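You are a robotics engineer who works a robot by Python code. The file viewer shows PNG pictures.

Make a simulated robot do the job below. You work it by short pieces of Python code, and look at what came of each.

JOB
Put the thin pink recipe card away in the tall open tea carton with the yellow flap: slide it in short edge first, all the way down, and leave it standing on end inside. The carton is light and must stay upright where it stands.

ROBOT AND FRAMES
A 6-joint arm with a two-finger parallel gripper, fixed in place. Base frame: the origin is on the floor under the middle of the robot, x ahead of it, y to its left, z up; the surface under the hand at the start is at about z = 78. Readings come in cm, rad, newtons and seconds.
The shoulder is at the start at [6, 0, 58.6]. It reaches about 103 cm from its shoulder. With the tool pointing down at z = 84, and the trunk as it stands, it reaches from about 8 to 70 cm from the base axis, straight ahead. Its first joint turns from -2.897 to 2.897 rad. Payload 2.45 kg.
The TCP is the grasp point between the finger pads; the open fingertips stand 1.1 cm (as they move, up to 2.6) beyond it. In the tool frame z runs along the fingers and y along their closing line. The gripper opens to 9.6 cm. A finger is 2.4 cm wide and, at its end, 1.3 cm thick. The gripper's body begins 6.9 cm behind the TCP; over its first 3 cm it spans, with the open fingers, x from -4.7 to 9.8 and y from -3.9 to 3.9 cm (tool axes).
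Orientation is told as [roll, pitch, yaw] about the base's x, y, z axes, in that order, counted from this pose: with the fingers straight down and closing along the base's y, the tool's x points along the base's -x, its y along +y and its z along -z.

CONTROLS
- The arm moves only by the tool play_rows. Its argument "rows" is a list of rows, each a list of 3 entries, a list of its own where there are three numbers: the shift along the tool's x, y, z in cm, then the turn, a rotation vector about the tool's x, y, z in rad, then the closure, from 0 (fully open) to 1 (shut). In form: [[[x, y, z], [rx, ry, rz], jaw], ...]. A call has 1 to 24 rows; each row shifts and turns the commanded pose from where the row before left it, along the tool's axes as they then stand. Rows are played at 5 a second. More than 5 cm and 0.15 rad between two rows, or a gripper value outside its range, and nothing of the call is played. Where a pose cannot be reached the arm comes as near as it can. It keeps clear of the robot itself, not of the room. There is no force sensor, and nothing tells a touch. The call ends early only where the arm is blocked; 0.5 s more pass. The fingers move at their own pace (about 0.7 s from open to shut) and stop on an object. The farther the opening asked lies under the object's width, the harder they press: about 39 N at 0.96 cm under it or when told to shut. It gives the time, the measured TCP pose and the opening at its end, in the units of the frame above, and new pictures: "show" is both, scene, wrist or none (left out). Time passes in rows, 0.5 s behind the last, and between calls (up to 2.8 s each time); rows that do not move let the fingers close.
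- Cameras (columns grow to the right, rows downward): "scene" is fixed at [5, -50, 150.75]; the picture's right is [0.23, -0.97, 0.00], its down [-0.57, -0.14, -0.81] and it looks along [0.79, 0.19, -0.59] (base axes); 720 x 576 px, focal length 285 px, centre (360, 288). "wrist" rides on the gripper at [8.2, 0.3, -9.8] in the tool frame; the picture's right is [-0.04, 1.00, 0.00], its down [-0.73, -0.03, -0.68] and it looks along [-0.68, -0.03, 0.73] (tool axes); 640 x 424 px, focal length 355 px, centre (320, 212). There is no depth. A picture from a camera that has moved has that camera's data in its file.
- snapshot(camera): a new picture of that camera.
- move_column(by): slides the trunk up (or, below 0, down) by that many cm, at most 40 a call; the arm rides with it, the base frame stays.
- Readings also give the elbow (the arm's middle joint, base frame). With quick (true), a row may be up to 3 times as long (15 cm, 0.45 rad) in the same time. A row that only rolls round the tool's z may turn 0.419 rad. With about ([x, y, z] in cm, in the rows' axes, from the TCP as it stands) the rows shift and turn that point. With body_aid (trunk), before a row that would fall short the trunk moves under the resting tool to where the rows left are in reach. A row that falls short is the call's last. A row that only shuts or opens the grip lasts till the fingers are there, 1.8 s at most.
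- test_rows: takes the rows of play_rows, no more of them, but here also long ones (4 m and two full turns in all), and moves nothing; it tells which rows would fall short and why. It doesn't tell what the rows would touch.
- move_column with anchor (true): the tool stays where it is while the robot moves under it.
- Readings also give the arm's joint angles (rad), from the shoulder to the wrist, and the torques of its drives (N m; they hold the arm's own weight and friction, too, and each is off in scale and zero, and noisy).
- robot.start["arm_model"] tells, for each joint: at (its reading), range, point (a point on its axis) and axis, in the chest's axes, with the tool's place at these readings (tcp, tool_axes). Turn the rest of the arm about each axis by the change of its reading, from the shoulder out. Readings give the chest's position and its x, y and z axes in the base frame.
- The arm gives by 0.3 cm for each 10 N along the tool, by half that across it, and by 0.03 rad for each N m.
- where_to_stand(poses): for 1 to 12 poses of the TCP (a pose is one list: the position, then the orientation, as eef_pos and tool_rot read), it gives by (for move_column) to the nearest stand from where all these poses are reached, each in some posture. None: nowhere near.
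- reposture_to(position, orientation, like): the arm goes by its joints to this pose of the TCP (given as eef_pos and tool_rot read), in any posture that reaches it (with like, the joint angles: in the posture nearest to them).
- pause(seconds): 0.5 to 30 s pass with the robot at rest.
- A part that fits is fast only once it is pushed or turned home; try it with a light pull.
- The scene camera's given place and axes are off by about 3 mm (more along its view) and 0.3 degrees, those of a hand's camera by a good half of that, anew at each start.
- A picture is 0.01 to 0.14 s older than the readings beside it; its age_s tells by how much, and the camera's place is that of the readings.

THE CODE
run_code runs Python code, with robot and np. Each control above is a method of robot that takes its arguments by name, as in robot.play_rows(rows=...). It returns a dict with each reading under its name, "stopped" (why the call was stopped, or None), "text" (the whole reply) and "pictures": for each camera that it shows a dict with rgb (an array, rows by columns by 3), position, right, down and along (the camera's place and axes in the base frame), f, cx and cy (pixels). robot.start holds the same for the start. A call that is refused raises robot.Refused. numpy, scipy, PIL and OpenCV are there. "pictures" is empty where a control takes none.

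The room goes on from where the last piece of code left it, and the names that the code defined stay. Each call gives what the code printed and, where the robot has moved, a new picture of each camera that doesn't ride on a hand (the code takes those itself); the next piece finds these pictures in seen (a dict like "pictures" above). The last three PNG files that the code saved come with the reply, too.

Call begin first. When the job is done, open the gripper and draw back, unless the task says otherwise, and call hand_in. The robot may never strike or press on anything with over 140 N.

Request:
begin()

```text
The code runs in /workdir/runs/start0.
clock: 0.0
eef_pos: [44.31, 7.43, 97.39]
tool_rot: [0.001, 0.001, 0.0]
finger_gap: 9.57
joint angles: [-0.192, 0.044, 0.0, 1.098, 0.0, 2.0, 0.192]
joint torques: [0.55, -12.35, 0.0, -8.55, 0.0, 0.02, 0.04]
elbow: [11.77, 1.24, 100.04]
trunk travel left (down, up): [-12.1, 2.9]
chest position: [-0.14, -0.0, 58.62]
chest axes: [[1.0, -0.0002, 0.0], [0.0002, 1.0, -0.0001], [0.0, 0.0001, 1.0]]
at 0 s; pictures: scene
```

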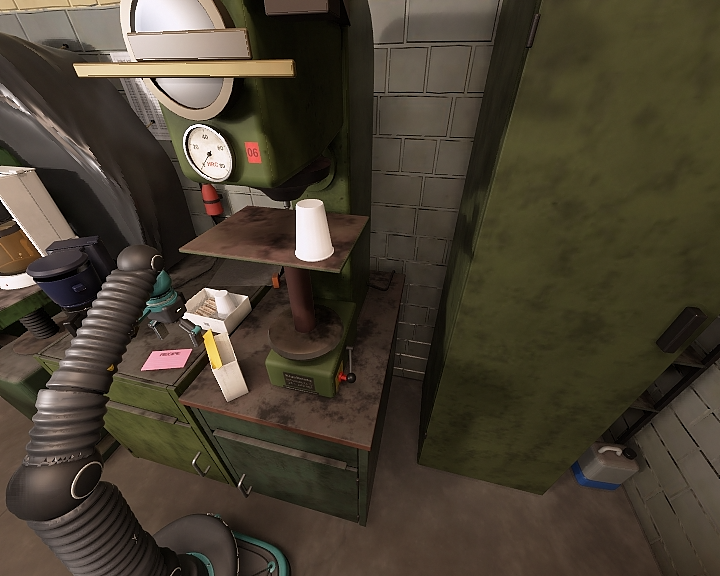

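```python
from PIL import Image
import cv2
print(robot.start.keys())
print(robot.start['text'])
print(robot.start['arm_model'])
r=robot.snapshot(camera='wrist')
print(r['text'])
p=r['pictures']['wrist']
print({k:v for k,v in p.items() if k!='rgb'})
Image.fromarray(p['rgb']).resize((1280,848),Image.LANCZOS).save('w.png')
s=robot.start['pictures']['scene']
print({k:v for k,v in s.items() if k!='rgb'})
Image.fromarray(s['rgb'][260:440,100:340]).resize((1200,900),Image.LANCZOS).save('s.png')
```

```text
dict_keys(['stopped', 'text', 'clock', 'eef_pos', 'tool_rot', 'finger_gap', 'joint angles', 'joint torques', 'elbow', 'trunk travel left (down, up)', 'chest position', 'chest axes', 'pictures', 'arm_model'])
clock: 0.0
eef_pos: [44.31, 7.43, 97.39]
tool_rot: [0.001, 0.001, 0.0]
finger_gap: 9.57
joint angles: [-0.192, 0.044, 0.0, 1.098, 0.0, 2.0, 0.192]
joint torques: [0.55, -12.35, 0.0, -8.55, 0.0, 0.02, 0.04]
elbow: [11.77, 1.24, 100.04]
trunk travel left (down, up): [-12.1, 2.9]
chest position: [-0.14, -0.0, 58.62]
chest axes: [[1.0, -0.0002, 0.0], [0.0002, 1.0, -0.0001], [0.0, 0.0001, 1.0]]
{'at': [-0.19199, 0.04433, 0.0, 1.09711, 0.00017, 1.99997, 0.19216], 'range': [[-2.86234, 2.86234], [-1.46608, 2.05949], [0.0, 0.0], [0.03491, 2.56563], [-2.86234, 2.86234], [-2.00713, 2.00713], [-3.00197, 3.00197]], 'point': [[6.0, 0.0, -17.49], [6.0, -0.01, 0.01], [6.54, 0.1, 12.48], [11.73, 1.1, 41.39], [21.06, 2.92, 50.15], [44.37, 7.45, 61.02], [44.37, 7.45, 54.02]], 'axis': [[0.0, 0.0001, -1.0], [-0.1908, 0.9816, 0.0001], [0.0, 0.0, 0.0], [-0.1908, 0.9816, 0.0001], [0.8925, 0.1735, 0.4163], [-0.1909, 0.9816, 0.0002], [0.0001, 0.0002, -1.0]], 'slides': [False, False, False, False, False, False, False], 'tcp': [44.37, 7.45, 38.86], 'tool_axes': [[-1.0, 0.0001, -0.0001], [0.0001, 1.0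, 0.0002], [0.0001, 0.0002, -1.0]]}
taken
{'position': array([ 36.25,   7.84, 107.28]), 'right': array([4.090e-02, 9.992e-01, 8.000e-04]), 'down': array([ 0.7342, -0.0306,  0.6782]), 'along': array([ 0.6776, -0.0272, -0.7348]), 'f': 355.1, 'cx': 320.0, 'cy': 212.0, 'age_s': 0.022}
{'position': array([  5.  , -50.  , 150.75]), 'right': array([ 0.2319, -0.9727,  0.    ]), 'down': array([-0.5725, -0.1365, -0.8085]), 'along': array([ 0.7864,  0.1875, -0.5885]), 'f': 285.4, 'cx': 360.0, 'cy': 288.0, 'age_s': 0.039}
at 0 s; pictures: w.png, s.png
```

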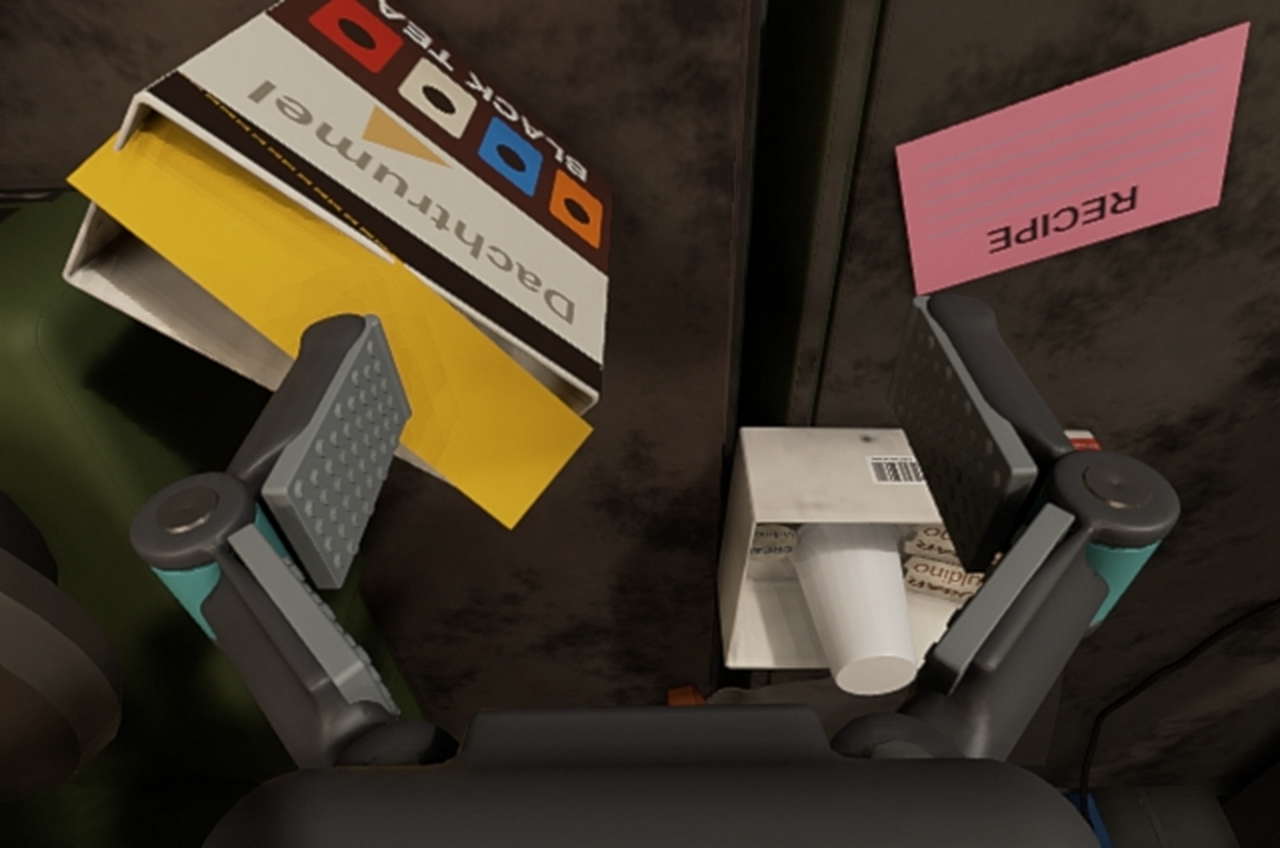

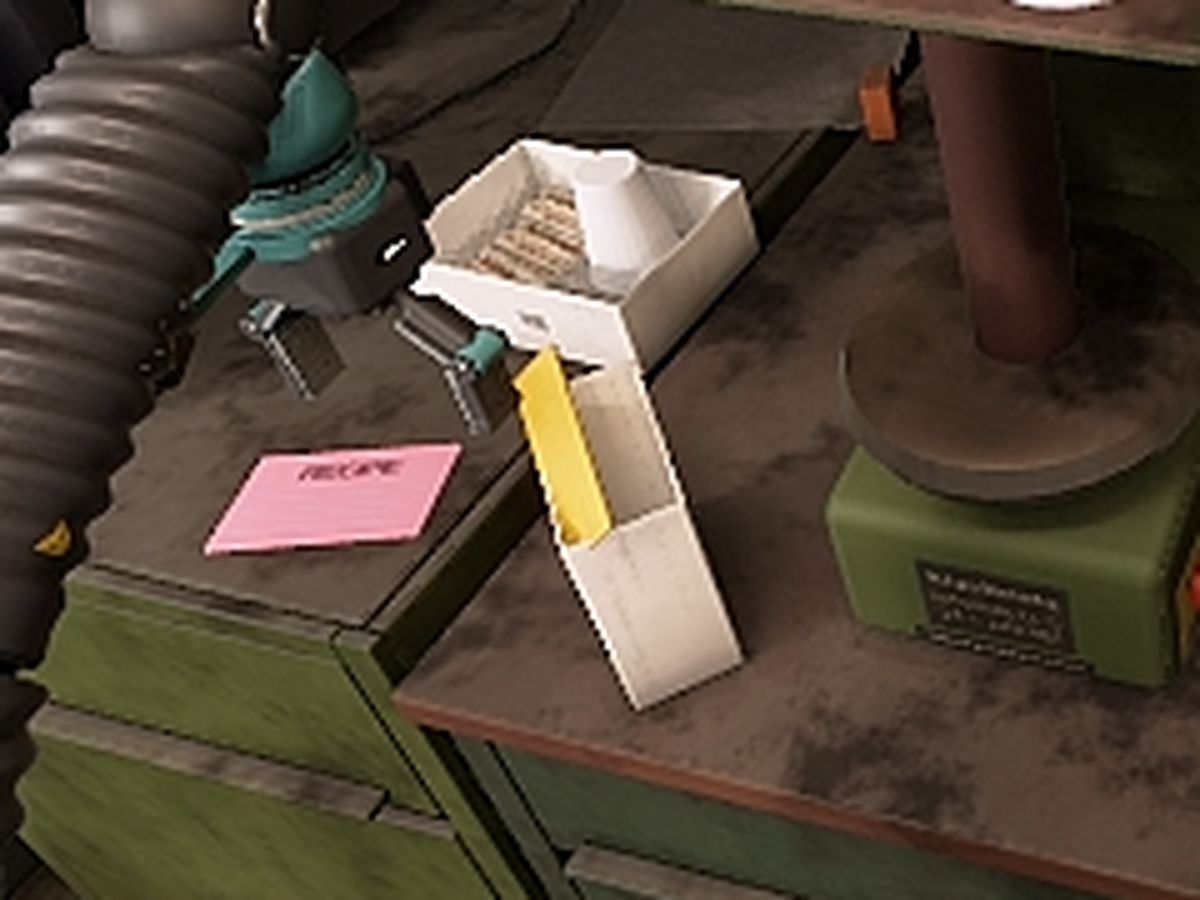

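```python
from scipy.spatial.transform import Rotation as Rot
np.set_printoptions(precision=2,suppress=True)
def ray(c,u,v):
    d=np.array(c['along'])+np.array(c['right'])*(u-c['cx'])/c['f']+np.array(c['down'])*(v-c['cy'])/c['f']
    return np.array(c['position'],float),d/np.linalg.norm(d)
def onz(c,u,v,z):
    o,d=ray(c,u,v); return o+d*(z-o[2])/d[2]
def tri(*obs):
    A=np.zeros((3,3));b=np.zeros(3);rs=[]
    for c,u,v in obs:
        o,d=ray(c,u,v);M=np.eye(3)-np.outer(d,d);A+=M;b+=M@o;rs.append((o,M))
    x=np.linalg.solve(A,b)
    return x,np.array([np.linalg.norm(M@(x-o)) for o,M in rs])
def proj(c,P):
    q=np.array(P,float)-c['position'];z=q@c['along']
    return np.array([c['cx']+c['f']*(q@c['right'])/z,c['cy']+c['f']*(q@c['down'])/z]).T
W0=p;S0=s
def w2(u,v): return (W0,(u+.5)/2-.5,(v+.5)/2-.5)
def s5(u,v): return (S0,100+(u+.5)/5-.5,260+(v+.5)/5-.5)
for n,a,b in [('card nearR',(897,147),(420,537)),('card nearL',(1249,22),(205,553)),('card farL',(1219,205),(263,455)),('card farR',(918,293),(461,444)),
 ('carton top nearL',(140,95),(562,545)),('carton top nearR',(65,275),(684,503)),('flap near',(67,180),(612,527)),('flap far',(512,528),(552,345)),('flap far2',(593,429),(515,383)),('box',(742,428),(645,380)),('box top',(754,521),(620,305))]:
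    print(n,*tri(w2(*a),s5(*b)))
for a in [(640,710),(743,660),(395,697),(1170,880),(75,568),(335,640),(378,635),(545,475)]:
    print(a,onz(*s5(*a),78))
```

```text
card nearR [48.82 18.31 76.88] [0.23 0.23]
card nearL [44.32 30.09 77.56] [0.29 0.29]
card farL [51.78 32.86 77.52] [0.27 0.27]
card farR [55.94 20.75 77.24] [0.18 0.18]
carton top nearL [41.09 -2.87 91.79] [0.29 0.29]
carton top nearR [45.23 -7.16 91.51] [0.16 0.16]
flap near [42.5  -5.01 92.26] [0.16 0.16]
flap far [51.15  3.76 95.08] [0.01 0.01]
flap far2 [49.82  5.97 92.79] [0.07 0.07]
box [64.76 12.63 76.85] [0.06 0.06]
box top [64.91 12.54 83.84] [0.04 0.04]
(640, 710) [41.04 -3.3  78.  ]
(743, 660) [45.23 -7.19 78.  ]
(395, 697) [38.54 10.64 78.  ]
(1170, 880) [ 38.89 -35.05  78.  ]
(75, 568) [41.48 36.19 78.  ]
(335, 640) [40.88 16.76 78.  ]
(378, 635) [41.76 14.56 78.  ]
(545, 475) [54.59 12.87 78.  ]
at 0 s; pictures: none, as the robot has not moved
```

```python
R0=np.diag([-1.,1,-1])
def rpy2R(rpy): return Rot.from_euler('xyz',rpy).as_matrix()@R0
def R2rpy(R): return Rot.from_matrix(R@R0.T).as_euler('xyz')
class St: pass
st=St(); st.p=np.array(robot.start['eef_pos'],float); st.R=rpy2R(robot.start['tool_rot']); st.jaw=0.; st.last=robot.start
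def mkrows(p0,Ra,p1,Rb,jaw,step=3.,astep=0.12,n=None):
    rv=Rot.from_matrix(Ra.T@Rb).as_rotvec()
    if n is None: n=int(max(1,np.ceil(np.linalg.norm(p1-p0)/step),np.ceil(np.linalg.norm(rv)/astep)))
    rows=[];R=Ra.copy()
    for i in range(n):
        rows.append([(R.T@((p1-p0)/n)).tolist(),(rv/n).tolist(),float(jaw)])
        R=R@Rot.from_rotvec(rv/n).as_matrix()
    return rows
def brief(r):
    print('t',r['clock'],'pos',r['eef_pos'],'rot',r['tool_rot'],'gap',r['finger_gap'],'stopped',r['stopped'],'\n  q',r['joint angles'],'tq',r['joint torques'],'elbow',r['elbow'],'trunk',r['trunk travel left (down, up)'])
def meas(r=None):
    r=r or st.last
    return np.array(r['eef_pos'],float),rpy2R(r['tool_rot'])
def go(p=None,R=None,jaw=None,step=3.,astep=0.12,show=None,quiet=False,**kw):
    p=st.p if p is None else np.array(p,float); R=st.R if R is None else R; jaw=st.jaw if jaw is None else jaw
    rows=mkrows(st.p,st.R,p,R,jaw,step,astep)
    for i in range(0,len(rows),24):
        a=dict(rows=rows[i:i+24],**kw)
        if show and i+24>=len(rows): a['show']=show
        r=robot.play_rows(**a); st.last=r
        if r['stopped']:
            print('STOPPED',r['text']); st.p,st.R=meas(r); st.jaw=jaw; return r
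    st.p=p.copy();st.R=R.copy();st.jaw=jaw
    if not quiet: brief(r)
    return r
def test(p,R):
    rows=mkrows(st.p,st.R,np.array(p,float),R,st.jaw,5,0.15)
    if len(rows)>24: rows=mkrows(st.p,st.R,np.array(p,float),R,st.jaw,n=24)
    r=robot.test_rows(rows=rows); print(r['text']); return r
def save(c,name,scale=2,box=None):
    im=c['rgb']
    if box: im=im[box[1]:box[3],box[0]:box[2]]
    Image.fromarray(im).resize((int(im.shape[1]*scale),int(im.shape[0]*scale)),Image.LANCZOS).save(name)
def snapw(name='w.png'):
    c=robot.snapshot(camera='wrist')['pictures']['wrist']; save(c,name); return c
test([33,24,100],rpy2R([0,0.3,0]))
r=go([33,24,100],rpy2R([0,0.3,0]))
print(r['text'])
W1=snapw()
```

```text
would fall short: row 1, 2, 3, 4, 5 (row 1: joint 5 at its end (1 is at the shoulder); short by 3.0 cm and 0.052 rad; no clear posture reaches the last pose from here; it does with the tool turned by [0.506, 0.0, -0.157] rad about the base axes; with body_aid the robot looks for a place from which the rows are in reach)
t 0.5 pos [43.77, 8.39, 97.5] rot [-0.002, 0.008, -0.002] gap 9.57 stopped None 
  q [-0.22, 0.038, 0.0, 1.105, -0.002, 2.007, 0.22] tq [0.65, -12.03, 0.05, -8.38, -0.01, -0.02, 0.08] elbow [11.74, 1.21, 100.15] trunk [-12.1, 2.9]
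clock: 0.5
eef_pos: [43.77, 8.39, 97.5]
tool_rot: [-0.002, 0.008, -0.002]
finger_gap: 9.57
joint angles: [-0.22, 0.038, 0.0, 1.105, -0.002, 2.007, 0.22]
joint torques: [0.65, -12.03, 0.05, -8.38, -0.01, -0.02, 0.08]
elbow: [11.74, 1.21, 100.15]
out of reach, approached as far as the arm can: row 1 (row 1: joint 5 at its end (1 is at the shoulder); short by 1.8 cm and 0.035 rad)
joints allow a turn about the tool's z of: [2.793, -3.142]
trunk travel left (down, up): [-12.1, 2.9]
chest position: [-0.14, -0.0, 58.62]
chest axes: [[1.0, 0.0001, 0.0], [-0.0001, 1.0, -0.0001], [0.0, 0.0001, 1.0]]
at 0 s; pictures: scene, w.png
```

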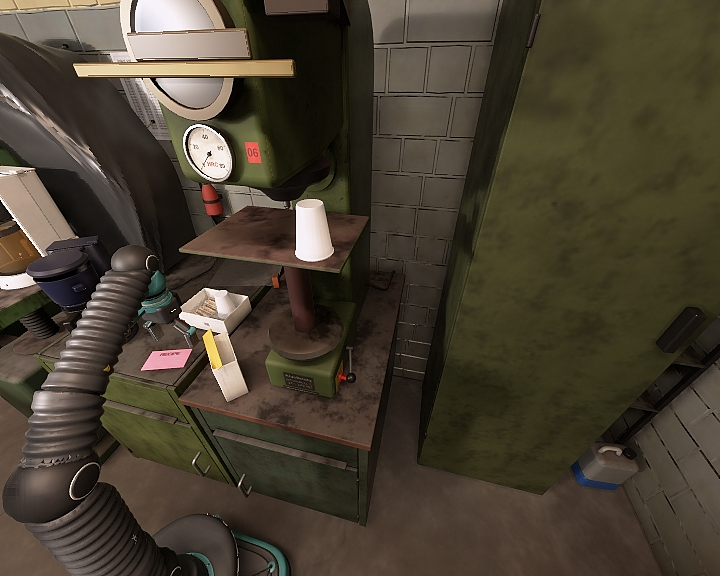

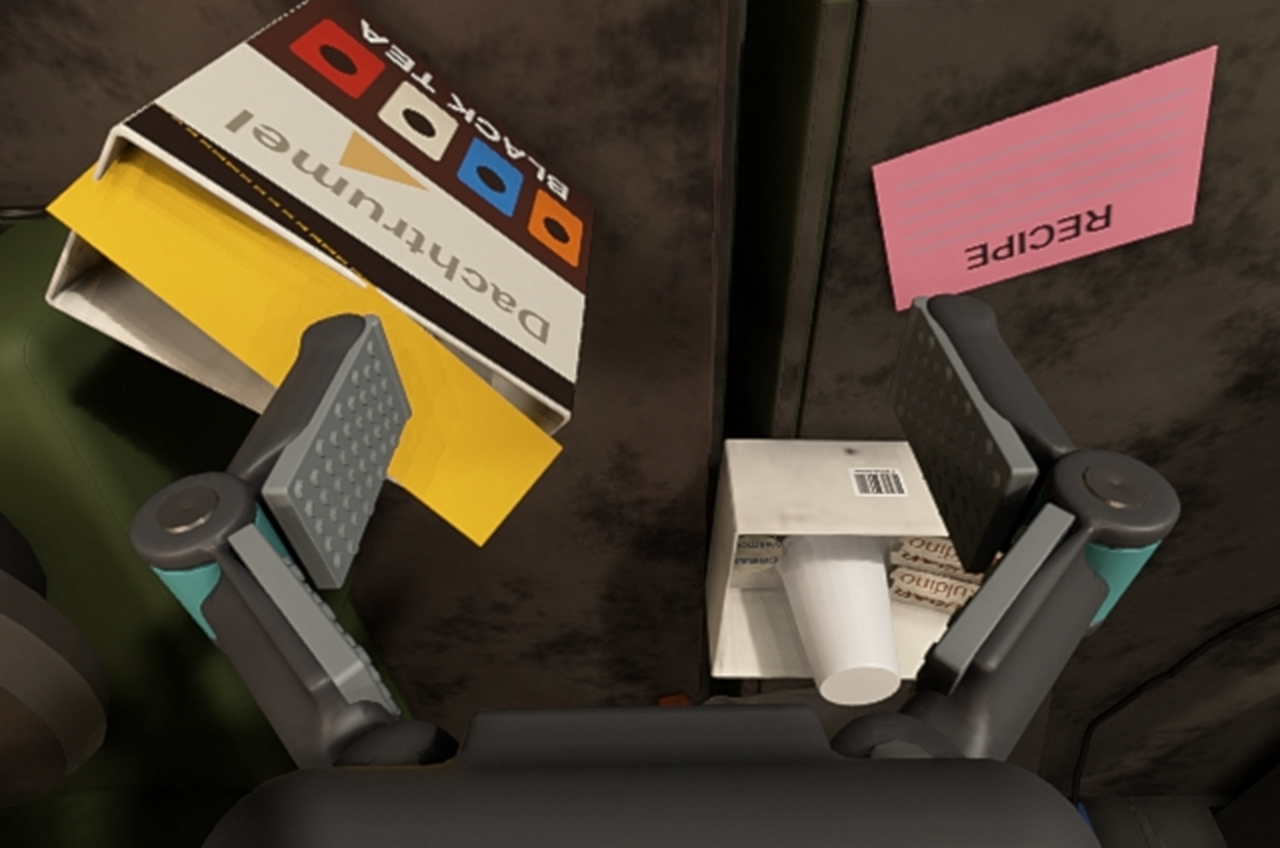

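```python
from scipy.optimize import least_squares
AM=robot.start['arm_model']
q_at=np.array(AM['at']);RNG=np.array(AM['range']);PT=np.array(AM['point']);AX=np.array(AM['axis'])
CH0=np.array(robot.start['chest position'])
def fk(q,chz=None,all=False):
    R=np.eye(3);t=np.zeros(3);pts=[]
    ch=np.array([-0.14,0,st.last['chest position'][2] if chz is None else chz])
    for i in range(7):
        pts.append(R@PT[i]+t+ch)
        if i==2: continue
        Ri=Rot.from_rotvec(AX[i]/np.linalg.norm(AX[i])*(q[i]-q_at[i])).as_matrix()
        t=t+R@(PT[i]-Ri@PT[i]);R=R@Ri
    P=R@np.array(AM['tcp'])+t+ch;RR=R@np.array(AM['tool_axes']).T
    return (P,RR,np.array(pts)) if all else (P,RR)
IDX=[0,1,3,4,5,6]
def ik(p,R,q0=None,chz=None,lim=True):
    q0=np.array(st.last['joint angles'] if q0 is None else q0,float)
    def f(x):
        q=np.zeros(7);q[IDX]=x;P,RR=fk(q,chz)
        return np.r_[P-p,30*Rot.from_matrix(RR@R.T).as_rotvec()]
    if lim:
        s=least_squares(f,np.clip(q0[IDX],RNG[IDX,0]+1e-4,RNG[IDX,1]-1e-4),bounds=(RNG[IDX,0],RNG[IDX,1]))
    else: s=least_squares(f,q0[IDX])
    q=np.zeros(7);q[IDX]=s.x
    return q,np.linalg.norm(s.fun)
def go(p=None,R=None,jaw=None,step=3.,astep=0.12,show=None,quiet=False,**kw):
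    p=st.p if p is None else np.array(p,float); R=st.R if R is None else R; jaw=st.jaw if jaw is None else jaw
    rows=mkrows(st.p,st.R,p,R,jaw,step,astep)
    for i in range(0,len(rows),24):
        a=dict(rows=rows[i:i+24],**kw)
        if show and i+24>=len(rows): a['show']=show
        r=robot.play_rows(**a); st.last=r
        if r['stopped'] or 'out of reach' in r['text']:
            print('STOPPED',r['text']); st.p,st.R=meas(r); st.jaw=jaw; raise RuntimeError('stopped')
    st.p=p.copy();st.R=R.copy();st.jaw=jaw
    if not quiet: brief(r)
    return r
st.p,st.R=meas()
print(fk(st.last['joint angles']))
for P,rp in [([44,24,95],[0,0,0]),([38,24,95],[0,0,0]),([33,24,95],[0,0,0]),([33,24,100],[0,-0.3,0]),([48,24,79],[0,0,0]),([40,24,79],[0,0,0]),([40,24,78],[0,-1.57,0]),([40,24,78],[0,-1.2,0]),([40,24,78],[0,-.8,0]),([46,0,105],[0,0,0]),([46,0,100],[0,0,0]),([46,0,95],[0,0,0])]:
    for chz in (61.5,58.6,46.6):
        print(P,rp,chz,*ik(np.array(P),rpy2R(rp),chz=chz,lim=False))
```

```text
(array([43.6 ,  8.39, 97.47]), array([[-1.  ,  0.  , -0.01],
       [ 0.  ,  1.  , -0.  ],
       [ 0.01, -0.  , -1.  ]]))
[44, 24, 95] [0, 0, 0] 61.5 [-0.56  0.13  0.    1.14 -0.    1.86  0.56] 1.2734055236363995e-14
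[44, 24, 95] [0, 0, 0] 58.6 [-0.56  0.17  0.    1.01 -0.    1.96  0.56] 2.1704698964351632e-14
[44, 24, 95] [0, 0, 0] 46.6 [-0.56  0.46  0.    0.2  -0.    2.44  0.56] 3.0691863359832805
[38, 24, 95] [0, 0, 0] 61.5 [-0.64  0.    0.    1.3  -0.    1.84  0.64] 2.0866545648253376e-14
[38, 24, 95] [0, 0, 0] 58.6 [-0.64  0.04  0.    1.18 -0.    1.93  0.64] 7.722743258634139e-15
[38, 24, 95] [0, 0, 0] 46.6 [-0.64  0.42  0.    0.2  -0.    2.51  0.64] 0.7094714116397366
[33, 24, 95] [0, 0, 0] 61.5 [-0.72 -0.09  0.    1.4  -0.    1.83  0.72] 6.8561419813920956e-15
[33, 24, 95] [0, 0, 0] 58.6 [-0.72 -0.06  0.    1.29 -0.    1.92  0.72] 2.4439156244221512e-14
[33, 24, 95] [0, 0, 0] 46.6 [-0.72  0.22  0.    0.53  0.    2.39  0.72] 4.328298243473157e-14
[33, 24, 100] [0, -0.3, 0] 61.5 [-0.86 -0.16  0.    1.35 -0.23  1.75  0.8 ] 8.894889161494133e-12
[33, 24, 100] [0, -0.3, 0] 58.6 [-0.86 -0.12  0.    1.22 -0.23  1.83  0.78] 7.069858056823943e-12
[33, 24, 100] [0, -0.3, 0] 46.6 [-0.86  0.3   0.    0.2  -0.34  2.4   0.58] 0.5389610970062653
[48, 24, 79] [0, 0, 0] 61.5 [-0.52  0.14  0.    1.56 -0.    1.44  0.52] 1.090763285799559e-12
[48, 24, 79] [0, 0, 0] 58.6 [-0.52  0.14  0.    1.48 -0.    1.52  0.52] 1.1611923056537935e-13
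[48, 24, 79] [0, 0, 0] 46.6 [-0.52  0.22  0.    1.07 -0.    1.86  0.52] 1.6150226144825673e-14
[40, 24, 79] [0, 0, 0] 61.5 [-0.61 -0.02  0.    1.75 -0.    1.41  0.61] 3.569853410863671e-12
[40, 24, 79] [0, 0, 0] 58.6 [-0.61 -0.02  0.    1.67 -0.    1.49  0.61] 2.286095204677363e-13
[40, 24, 79] [0, 0, 0] 46.6 [-0.61  0.03  0.    1.29 -0.    1.81  0.61] 2.3952617887569872e-14
[40, 24, 78] [0, -1.57, 0] 61.5 [-1.11 -0.15  0.    2.54 -1.92  1.26  2.44] 1.5837043252418625e-14
[40, 24, 78] [0, -1.57, 0] 58.6 [-1.11 -0.21  0.    2.5  -1.89  1.23  2.34] 6.785106674181104e-14
[40, 24, 78] [0, -1.57, 0] 46.6 [-1.11 -0.36  0.    2.26 -1.73  1.14  1.95] 7.080540571890439e-12
[40, 24, 78] [0, -1.2, 0] 61.5 [-1.06 -0.27  0.    2.39 -1.48  0.95  1.99] 2.612096050585665e-10
[40, 24, 78] [0, -1.2, 0] 58.6 [-1.06 -0.3   0.    2.34 -1.42  0.96  1.89] 3.2976442207647683e-14
[40, 24, 78] [0, -1.2, 0] 46.6 [-1.06 -0.36  0.    2.06 -1.22  1.05  1.5 ] 1.444213237379986e-13
[40, 24, 78] [0, -0.8, 0] 61.5 [-0.92 -0.27  0.    2.19 -0.84  0.87  1.37] 5.3198417070137534e-11
[40, 24, 78] [0, -0.8, 0] 58.6 [-0.92 -0.29  0.    2.12 -0.8   0.93  1.29] 8.584465685418059e-11
[40, 24, 78] [0, -0.8, 0] 46.6 [-0.92 -0.29  0.    1.81 -0.67  1.16  1.05] 1.393127512193065e-13
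[46, 0, 105] [0, 0, 0] 61.5 [-0.    0.17  0.    0.79 -0.    2.18  0.  ] 1.7240022970437378e-14
[46, 0, 105] [0, 0, 0] 58.6 [-0.    0.29  0.    0.51 -0.    2.35  0.  ] 1.9434064334049997e-14
[46, 0, 105] [0, 0, 0] 46.6 [-0.    0.34  0.    0.2  -0.    2.49  0.  ] 9.039886078959409
[46, 0, 100] [0, 0, 0] 61.5 [-0.    0.07  0.    1.08 -0.    1.99  0.  ] 1.0630089926024175e-12
[46, 0, 100] [0, 0, 0] 58.6 [-0.    0.12  0.    0.93 -0.    2.1   0.  ] 3.2770528450862905e-11
[46, 0, 100] [0, 0, 0] 46.6 [-0.    0.38  0.    0.2  -0.    2.51  0.  ] 4.844629644713509
[46, 0, 95] [0, 0, 0] 61.5 [-0.    0.    0.    1.3  -0.    1.84  0.  ] 1.06691854006221e-11
[46, 0, 95] [0, 0, 0] 58.6 [-0.    0.04  0.    1.18 -0.    1.93  0.  ] 1.2261217488806112e-12
[46, 0, 95] [0, 0, 0] 46.6 [-0.    0.42  0.    0.2  -0.    2.51  0.  ] 0.7211800906635218
at 0 s; pictures: none, as the robot has not moved
```

```python
r=robot.move_column(by=2.8); st.last=r; brief(r)
st.p,st.R=meas()
r=go([40,22,97],rpy2R([0,0,0]))
W1=snapw('w1.png')
r=go([30,24,92],rpy2R([0,0,0]))
W2=snapw('w2.png')
```

```text
t 1.4 pos [43.67, 8.34, 100.24] rot [-0.001, 0.009, -0.003] gap 9.57 stopped None 
  q [-0.218, 0.038, 0.0, 1.105, 0.0, 2.007, 0.218] tq [0.53, -11.83, 0.31, -8.42, -0.01, -0.09, 0.08] elbow [11.77, 1.38, 102.95] trunk [-14.9, 0.1]
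t 2.9 pos [39.77, 22.06, 97.05] rot [0.0, -0.002, -0.001] gap 9.57 stopped None 
  q [-0.578, 0.037, 0.0, 1.196, -0.002, 1.908, 0.578] tq [1.18, -12.86, 0.26, -9.28, 0.04, 0.02, 0.05] elbow [10.7, 3.02, 103.16] trunk [-14.9, 0.1]
t 4.1 pos [29.94, 23.96, 91.98] rot [0.0, -0.004, -0.001] gap 9.57 stopped None 
  q [-0.787, -0.171, 0.0, 1.552, -0.002, 1.758, 0.789] tq [1.03, -7.06, 0.33, -9.76, 0.05, 0.09, 0.01] elbow [3.88, -2.24, 103.09] trunk [-14.9, 0.1]
at 4 s; pictures: scene, w1.png, w2.png
```

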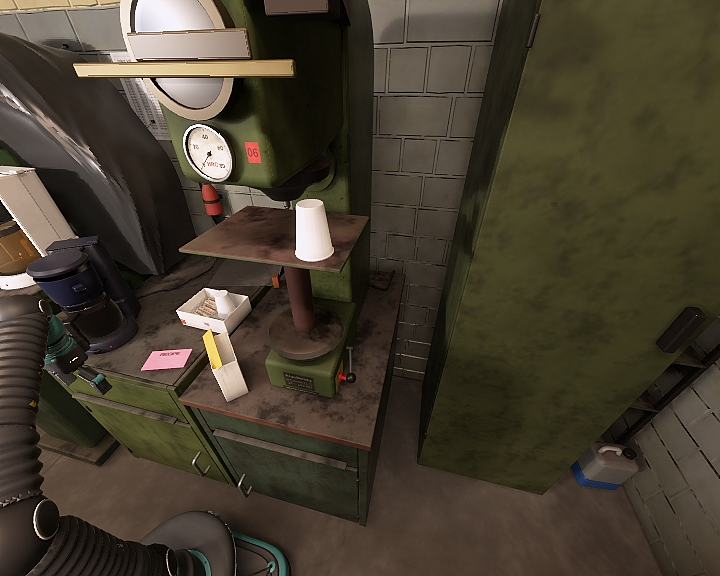

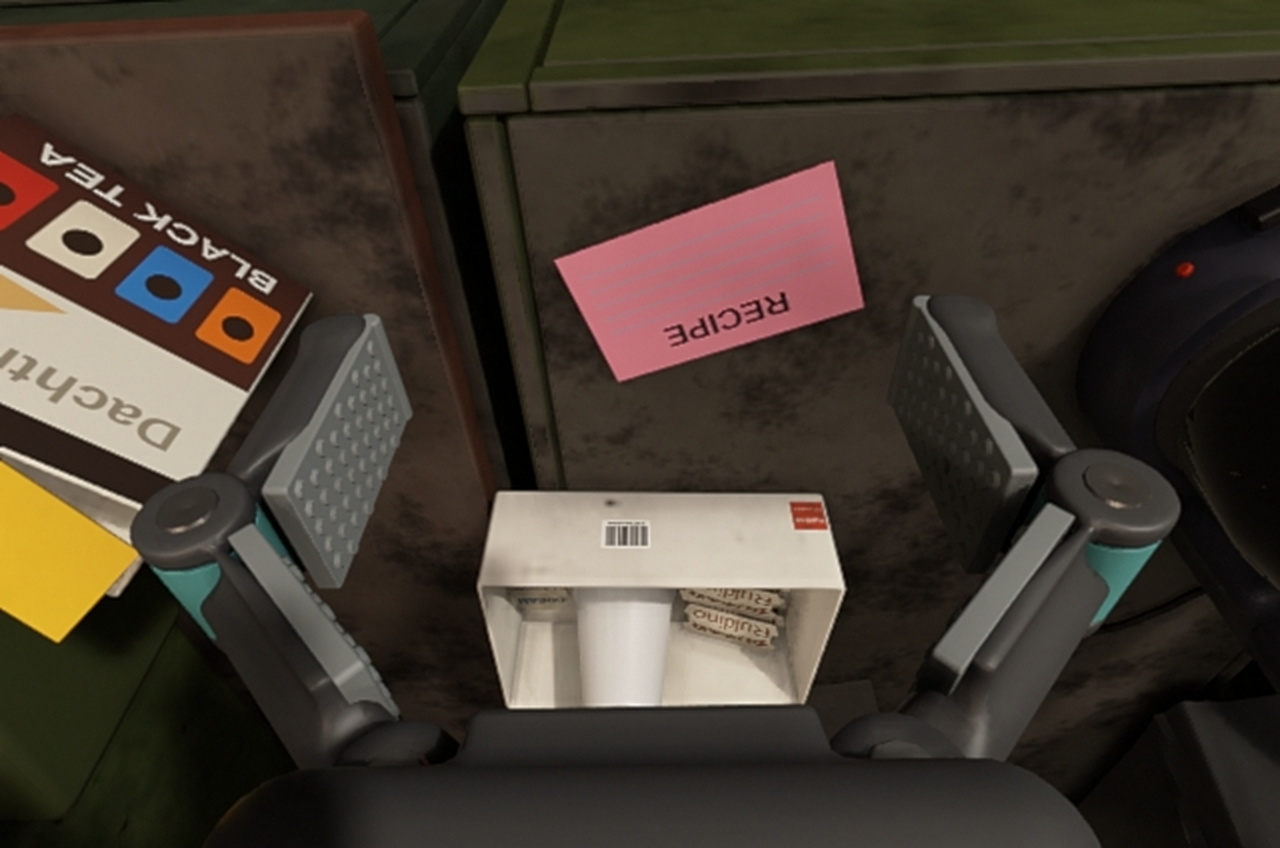

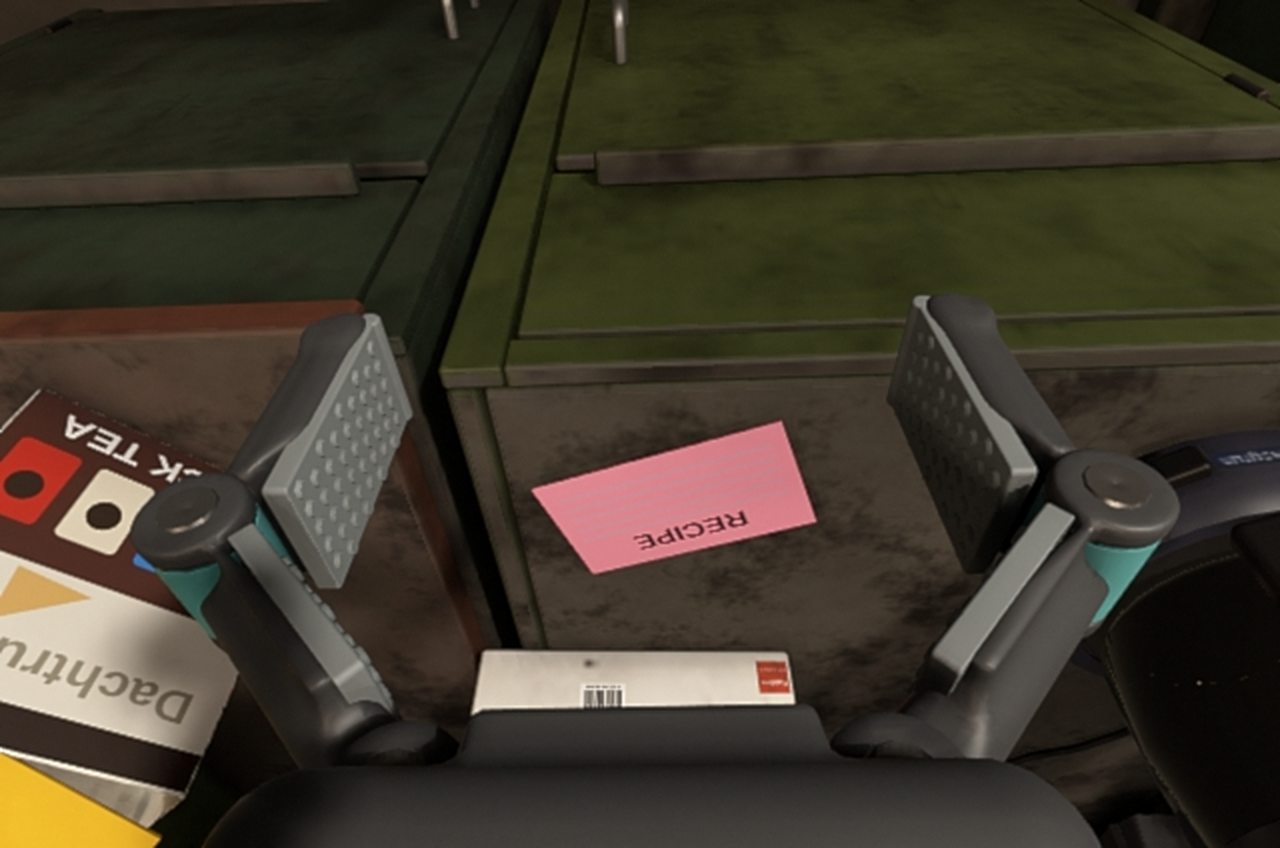

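```python
def pinkmask(c):
    im=c['rgb'].astype(float);r,g,b=im[...,0],im[...,1],im[...,2]
    return ((r>110)&(r>1.3*g)&(b>1.03*g)&(b>0.5*r)).astype(np.uint8)
def quad(c,mask=None):
    m=pinkmask(c) if mask is None else mask
    m=cv2.morphologyEx(m,cv2.MORPH_CLOSE,np.ones((3,3),np.uint8))
    cs,_=cv2.findContours(m,cv2.RETR_EXTERNAL,cv2.CHAIN_APPROX_NONE)
    k=max(cs,key=cv2.contourArea);h=cv2.convexHull(k)
    e=1
    while True:
        a=cv2.approxPolyDP(h,e,True)
        if len(a)<=4:break
        e+=0.5
    a=a[:,0].astype(float);pts=k[:,0].astype(float);L=[];cen=a.mean(0)
    for i in range(4):
        A,B=a[i],a[(i+1)%4];d=(B-A)/np.linalg.norm(B-A);n=np.array([-d[1],d[0]])
        t=(pts-A)@d;s=pts[(abs((pts-A)@n)<2)&(t>2)&(t<np.linalg.norm(B-A)-2)]
        vx,vy,x0,y0=cv2.fitLine(s.astype(np.float32),cv2.DIST_HUBER,0,.01,.01).ravel()
        n=np.array([-vy,vx]);n*=np.sign(n@(np.array([x0,y0])-cen))
        L.append((n,n@[x0,y0]+0.45))
    return np.array([np.linalg.solve([L[i-1][0],L[i][0]],[L[i-1][1],L[i][1]]) for i in range(4)])
def cardon(c,z):
    Q=quad(c);P=np.array([onz(c,*u,z) for u in Q]);cen=P.mean(0)
    o=np.argsort(np.arctan2(P[:,1]-cen[1],P[:,0]-cen[0]))
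    return Q[o],P[o]
Qs=[cardon(c,77.3)[0] for c in (W0,W1,W2,seen['scene'])]
C=np.array([tri(*[(c,*Q[i]) for c,Q in zip((W0,W1,W2),Qs)])[0] for i in range(4)])
print(C,[np.linalg.norm(C[i]-C[i-1]) for i in range(4)])
for c in (W0,W1,W2,seen['scene']):
    P=cardon(c,77.3)[1];print(P[:,:2].ravel(),[round(np.linalg.norm(P[i]-P[i-1]),2) for i in range(4)])
def h(c,u,v,s=2): return (c,(u+.5)/s-.5,(v+.5)/s-.5)
for n,a,b in [('edge corner out',(461,88),(442,372)),('edge corner in',(465,113),(444,387)),('joint out',(528,83),(506,369)),('joint in',(529,111),(507,385)),('inner',(509,116),(487,390)),('rb corner',(355,27),None),('boxL',(822,494),(788,654)),('boxR',(497,492),(482,650))]:
    if b: print(n,*tri(h(W1,*a),h(W2,*b)))
for u in [(530,83),(900,68),(1270,55),(900,96),(1080,380),(1130,280),(1230,210)]: print(u,onz(*h(W1,*u),77.3))
save(W1,'a.png',5,(200,10,440,150));save(W2,'b.png',5,(200,140,440,300))
```

```text
[[47.99 17.72 78.19]
 [55.22 20.2  78.16]
 [51.16 32.26 78.15]
 [43.93 29.78 78.08]] [np.float64(12.722537147221612), np.float64(7.6417488698752845), np.float64(12.730950998236082), np.float64(7.648851879560988)]
[48.38 18.13 55.83 20.67 51.61 33.08 44.15 30.51] [np.float64(13.08), np.float64(7.87), np.float64(13.11), np.float64(7.89)]
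[48.6  17.53 56.01 20.07 51.82 32.45 44.36 29.89] [np.float64(13.07), np.float64(7.83), np.float64(13.07), np.float64(7.88)]
[48.78 17.44 56.23 20.04 52.08 32.58 44.5  29.94] [np.float64(13.21), np.float64(7.89), np.float64(13.2), np.float64(8.02)]
[49.04 18.01 56.25 20.95 51.72 32.62 44.84 30.31] [np.float64(13.0), np.float64(7.78), np.float64(12.52), np.float64(7.25)]
edge corner out [40.79 14.87 77.54] [0.03 0.03]
edge corner in [41.78 14.74 77.38] [0.08 0.08]
joint out [40.74 17.6  77.53] [0.05 0.05]
joint in [41.89 17.42 77.23] [0.04 0.04]
inner [41.97 16.58 77.45] [0. 0.]
boxL [65.07 32.16 77.8 ] [0.09 0.09]
boxR [64.43 12.01 77.44] [0.04 0.04]
(530, 83) [40.8  17.59 77.3 ]
(900, 68) [40.85 31.98 77.3 ]
(1270, 55) [40.97 46.03 77.3 ]
(900, 96) [41.9 32.2 77.3]
(1080, 380) [56.96 44.83 77.3 ]
(1130, 280) [50.81 44.89 77.3 ]
(1230, 210) [47.37 47.79 77.3 ]
at 4 s; pictures: a.png, b.png
```

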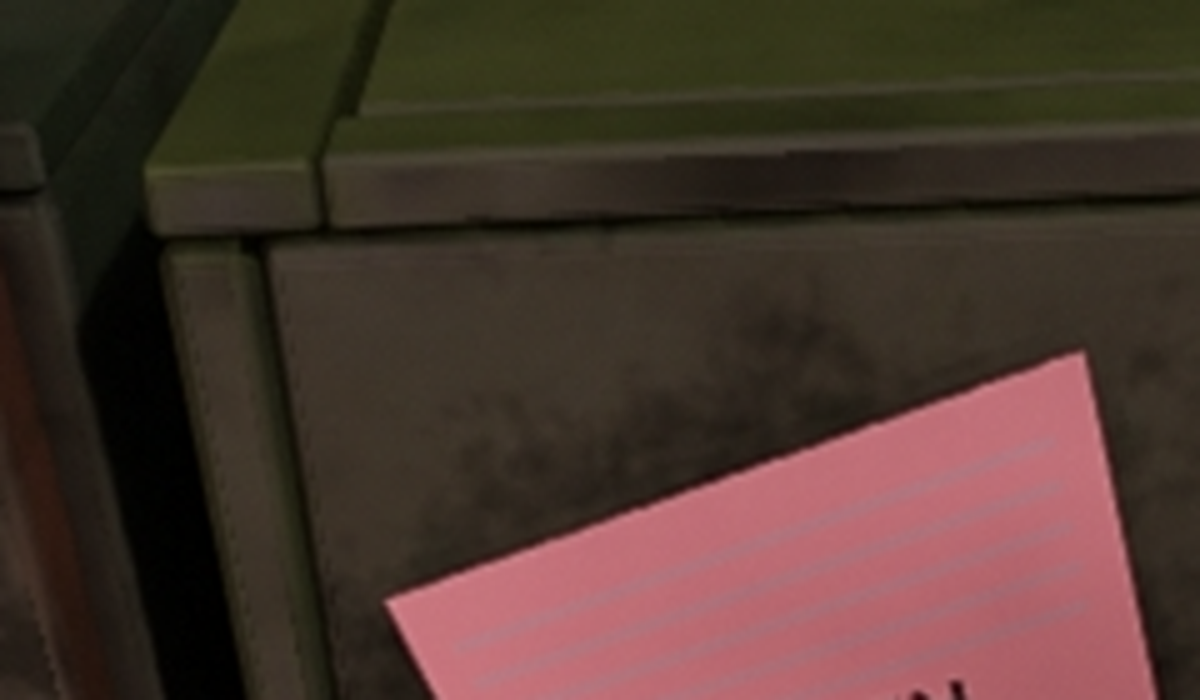

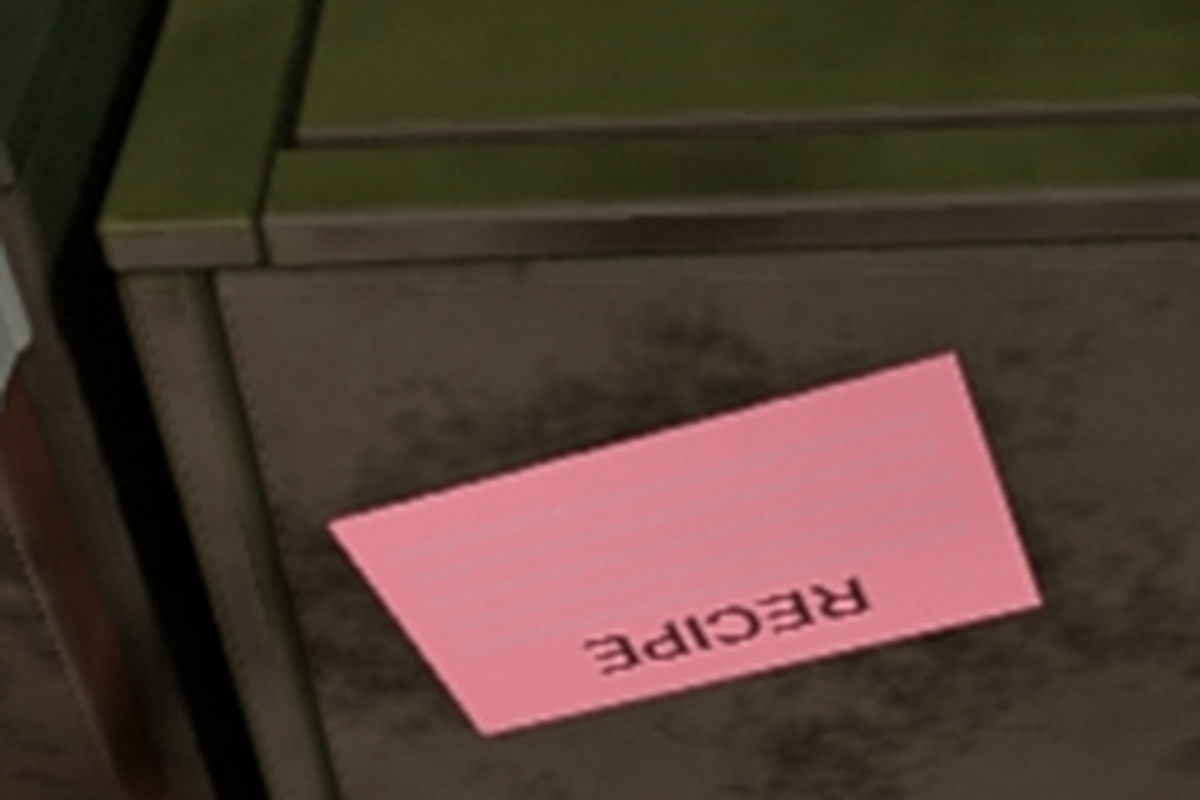

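```python
S=seen['scene']
save(S,'a.png',4,(160,170,400,420))
for u in [(272,386),(333,398)]: print('base',onz(S,*u,78))
for z in (88,90,92,94): print('disc',z,onz(S,305,328,z))
for z in (105,110,115,120,125):
    P=[onz(S,*u,z) for u in [(179,250),(340,271),(369,217),(248,207)]];print(z,np.array(P)[:,:2].ravel(),np.mean(P,0))
for z in (140,145,148): print(z,[onz(S,*u,z) for u in [(75,70),(293,68)]])
```

```text
base [ 48.54 -13.    78.  ]
base [ 48.95 -31.66  78.  ]
disc 88 [ 64.14 -18.19  88.  ]
disc 90 [ 62.26 -19.2   90.  ]
disc 92 [ 60.37 -20.21  92.  ]
disc 94 [ 58.49 -21.23  94.  ]
105 [ 73.08  28.26  73.09 -27.66 115.56 -27.47 114.31  27.47] [ 94.01   0.15 105.  ]
110 [ 65.64  19.71  65.65 -30.11 103.48 -29.93 102.37  19.  ] [ 84.28  -5.33 110.  ]
115 [ 58.2   11.16  58.21 -32.55  91.4  -32.39  90.42  10.54] [ 74.56 -10.81 115.  ]
120 [ 50.76   2.6   50.77 -34.99  79.31 -34.86  78.47   2.07] [ 64.83 -16.29 120.  ]
125 [ 43.32  -5.95  43.33 -37.43  67.23 -37.32  66.53  -6.4 ] [ 55.1  -21.77 125.  ]
140 [array([-361.95, -517.17,  140.  ]), array([-358.16, -211.28,  140.  ])]
145 [array([-191.28, -299.88,  145.  ]), array([-189.25, -136.27,  145.  ])]
148 [array([ -88.87, -169.51,  148.  ]), array([-87.9 , -91.26, 148.  ])]
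at 4 s; pictures: a.png
```

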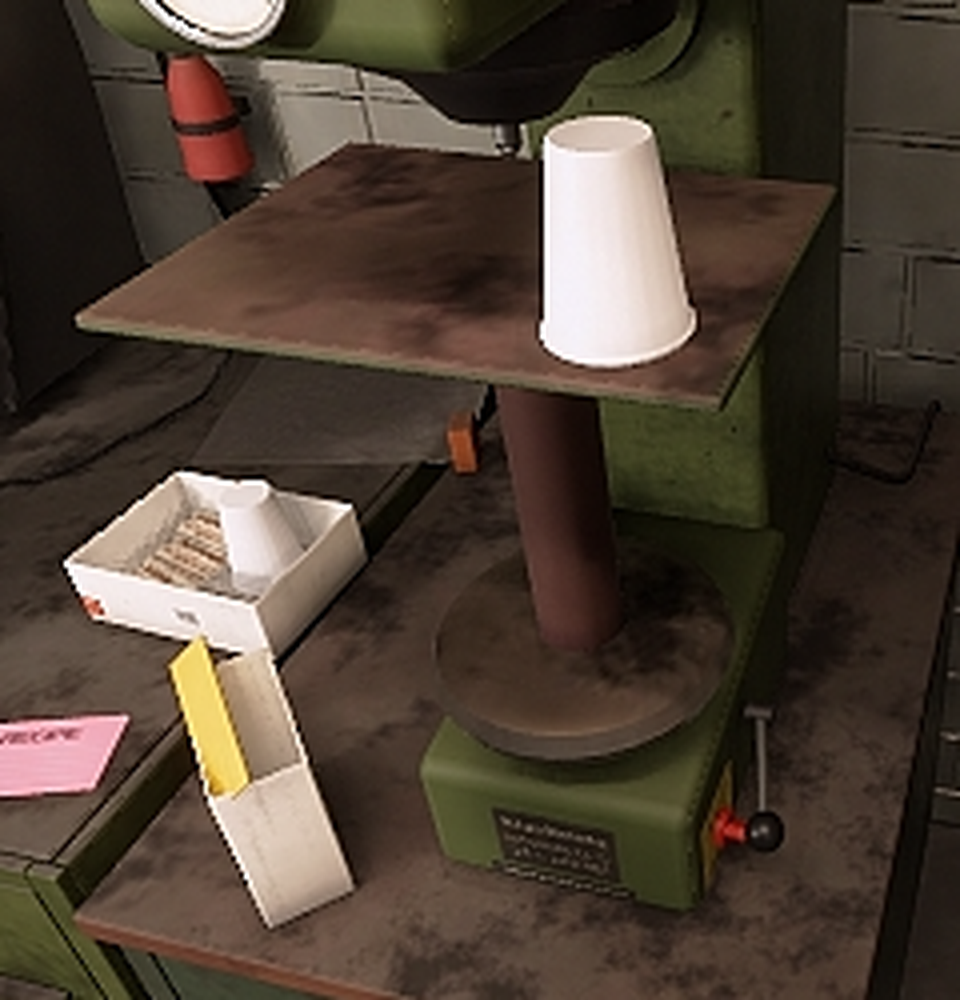

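```python
def chk(p,R,q0=None):
    q,e=ik(np.array(p,float),R,q0); _,_,pts=fk(q,all=True); print(np.array(p),'q',q,'err',round(e,3),'wrist',pts[5]); return q
R=rpy2R([0,-0.6,0.0]); chk([34,4,108],R); test([34,4,108],R)
r=go([34,4,108],R)
W3=snapw('w1.png')
```

```text
[ 34   4 108] q [-0.25 -0.42  0.    1.38 -0.14  1.59  0.21] err 0.0 wrist [ 21.49   4.   126.29]
every row is in reach
t 6.4 pos [34.15, 3.89, 108.09] rot [0.003, -0.595, 0.003] gap 9.57 stopped None 
  q [-0.241, -0.412, 0.0, 1.374, -0.131, 1.595, 0.194] tq [0.68, 0.73, 0.32, -8.11, -0.06, -0.9, 0.1] elbow [-6.68, -3.14, 101.22] trunk [-14.9, 0.1]
at 6 s; pictures: scene, w1.png
```

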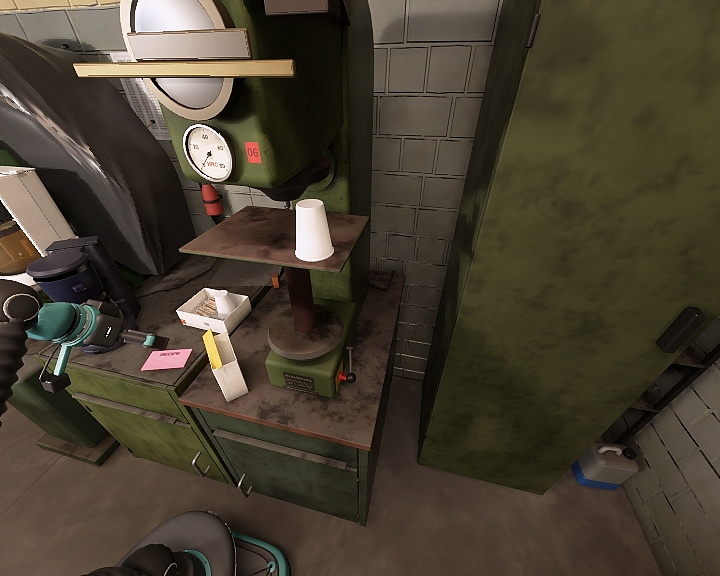

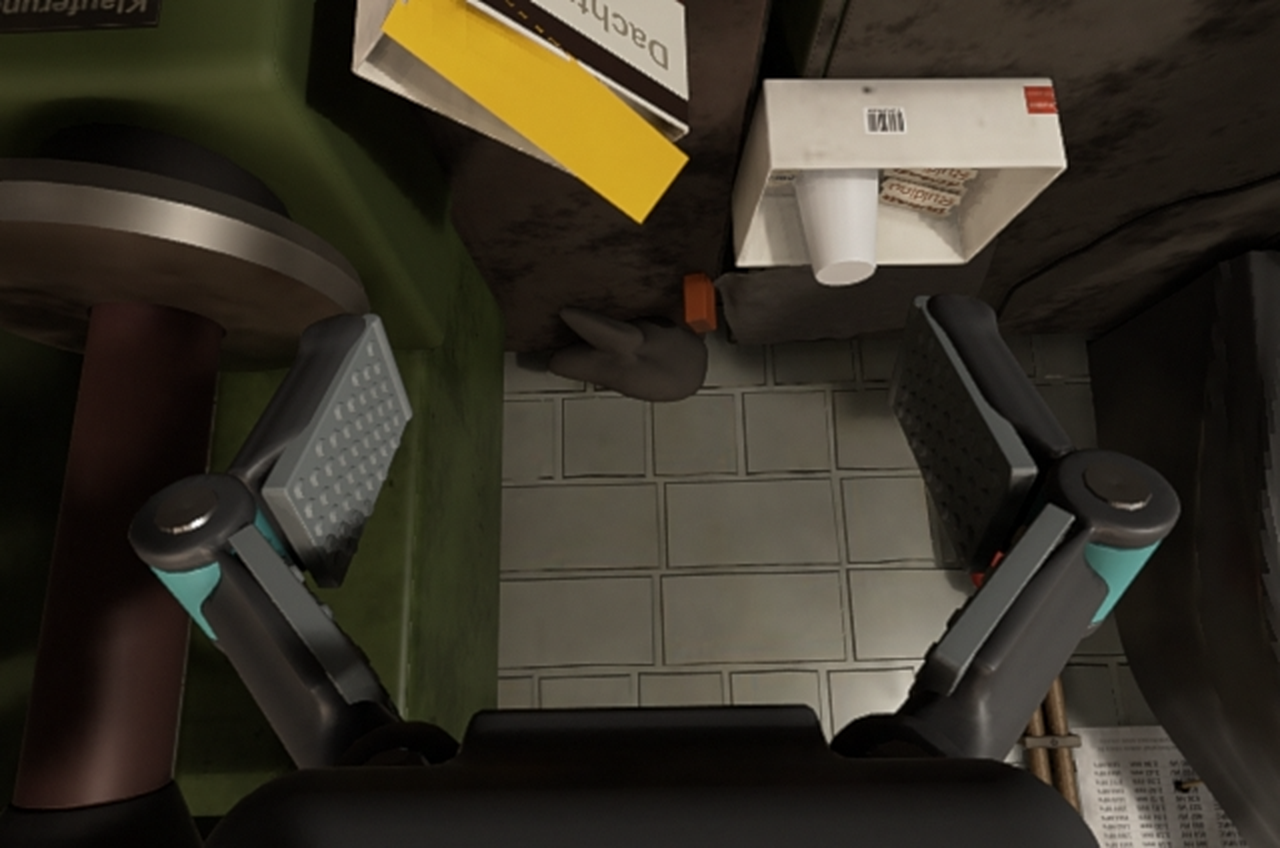

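```python
R=rpy2R([0,-1.3,0.0]); chk([36,2,112],R); test([36,2,112],R)
r=go([36,2,112],R)
W4=snapw('w1.png')
def rollz(R,a): return R@Rot.from_rotvec([0,0,a]).as_matrix()
for a in (2.8,-2.8):
    R=rollz(rpy2R([0,-0.75,0.0]),a); q0=np.array(st.last['joint angles']);q0[6]=a; chk([39,1,104],R,q0)
```

```text
[ 36   2 112] q [-0.23 -0.68  0.    1.76 -0.31  0.79  0.28] err 0.0 wrist [ 14.65   2.   117.93]
every row is in reach
t 8.2 pos [36.22, 2.01, 112.05] rot [0.012, -1.294, -0.004] gap 9.57 stopped None 
  q [-0.208, -0.675, 0.0, 1.751, -0.272, 0.796, 0.251] tq [-0.02, 4.46, 0.05, -9.58, -0.32, -1.51, 0.11] elbow [-16.33, -4.94, 96.33] trunk [-14.9, 0.1]
[ 39   1 104] q [-0.06 -0.46  0.    1.6  -0.04  1.26  2.85] err 0.0 wrist [ 23.9    1.   120.21]
[ 39   1 104] q [-0.06 -0.47  0.    1.6  -0.04  1.26 -2.75] err 0.0 wrist [ 23.89   1.   120.21]
at 8 s; pictures: scene, w1.png
```

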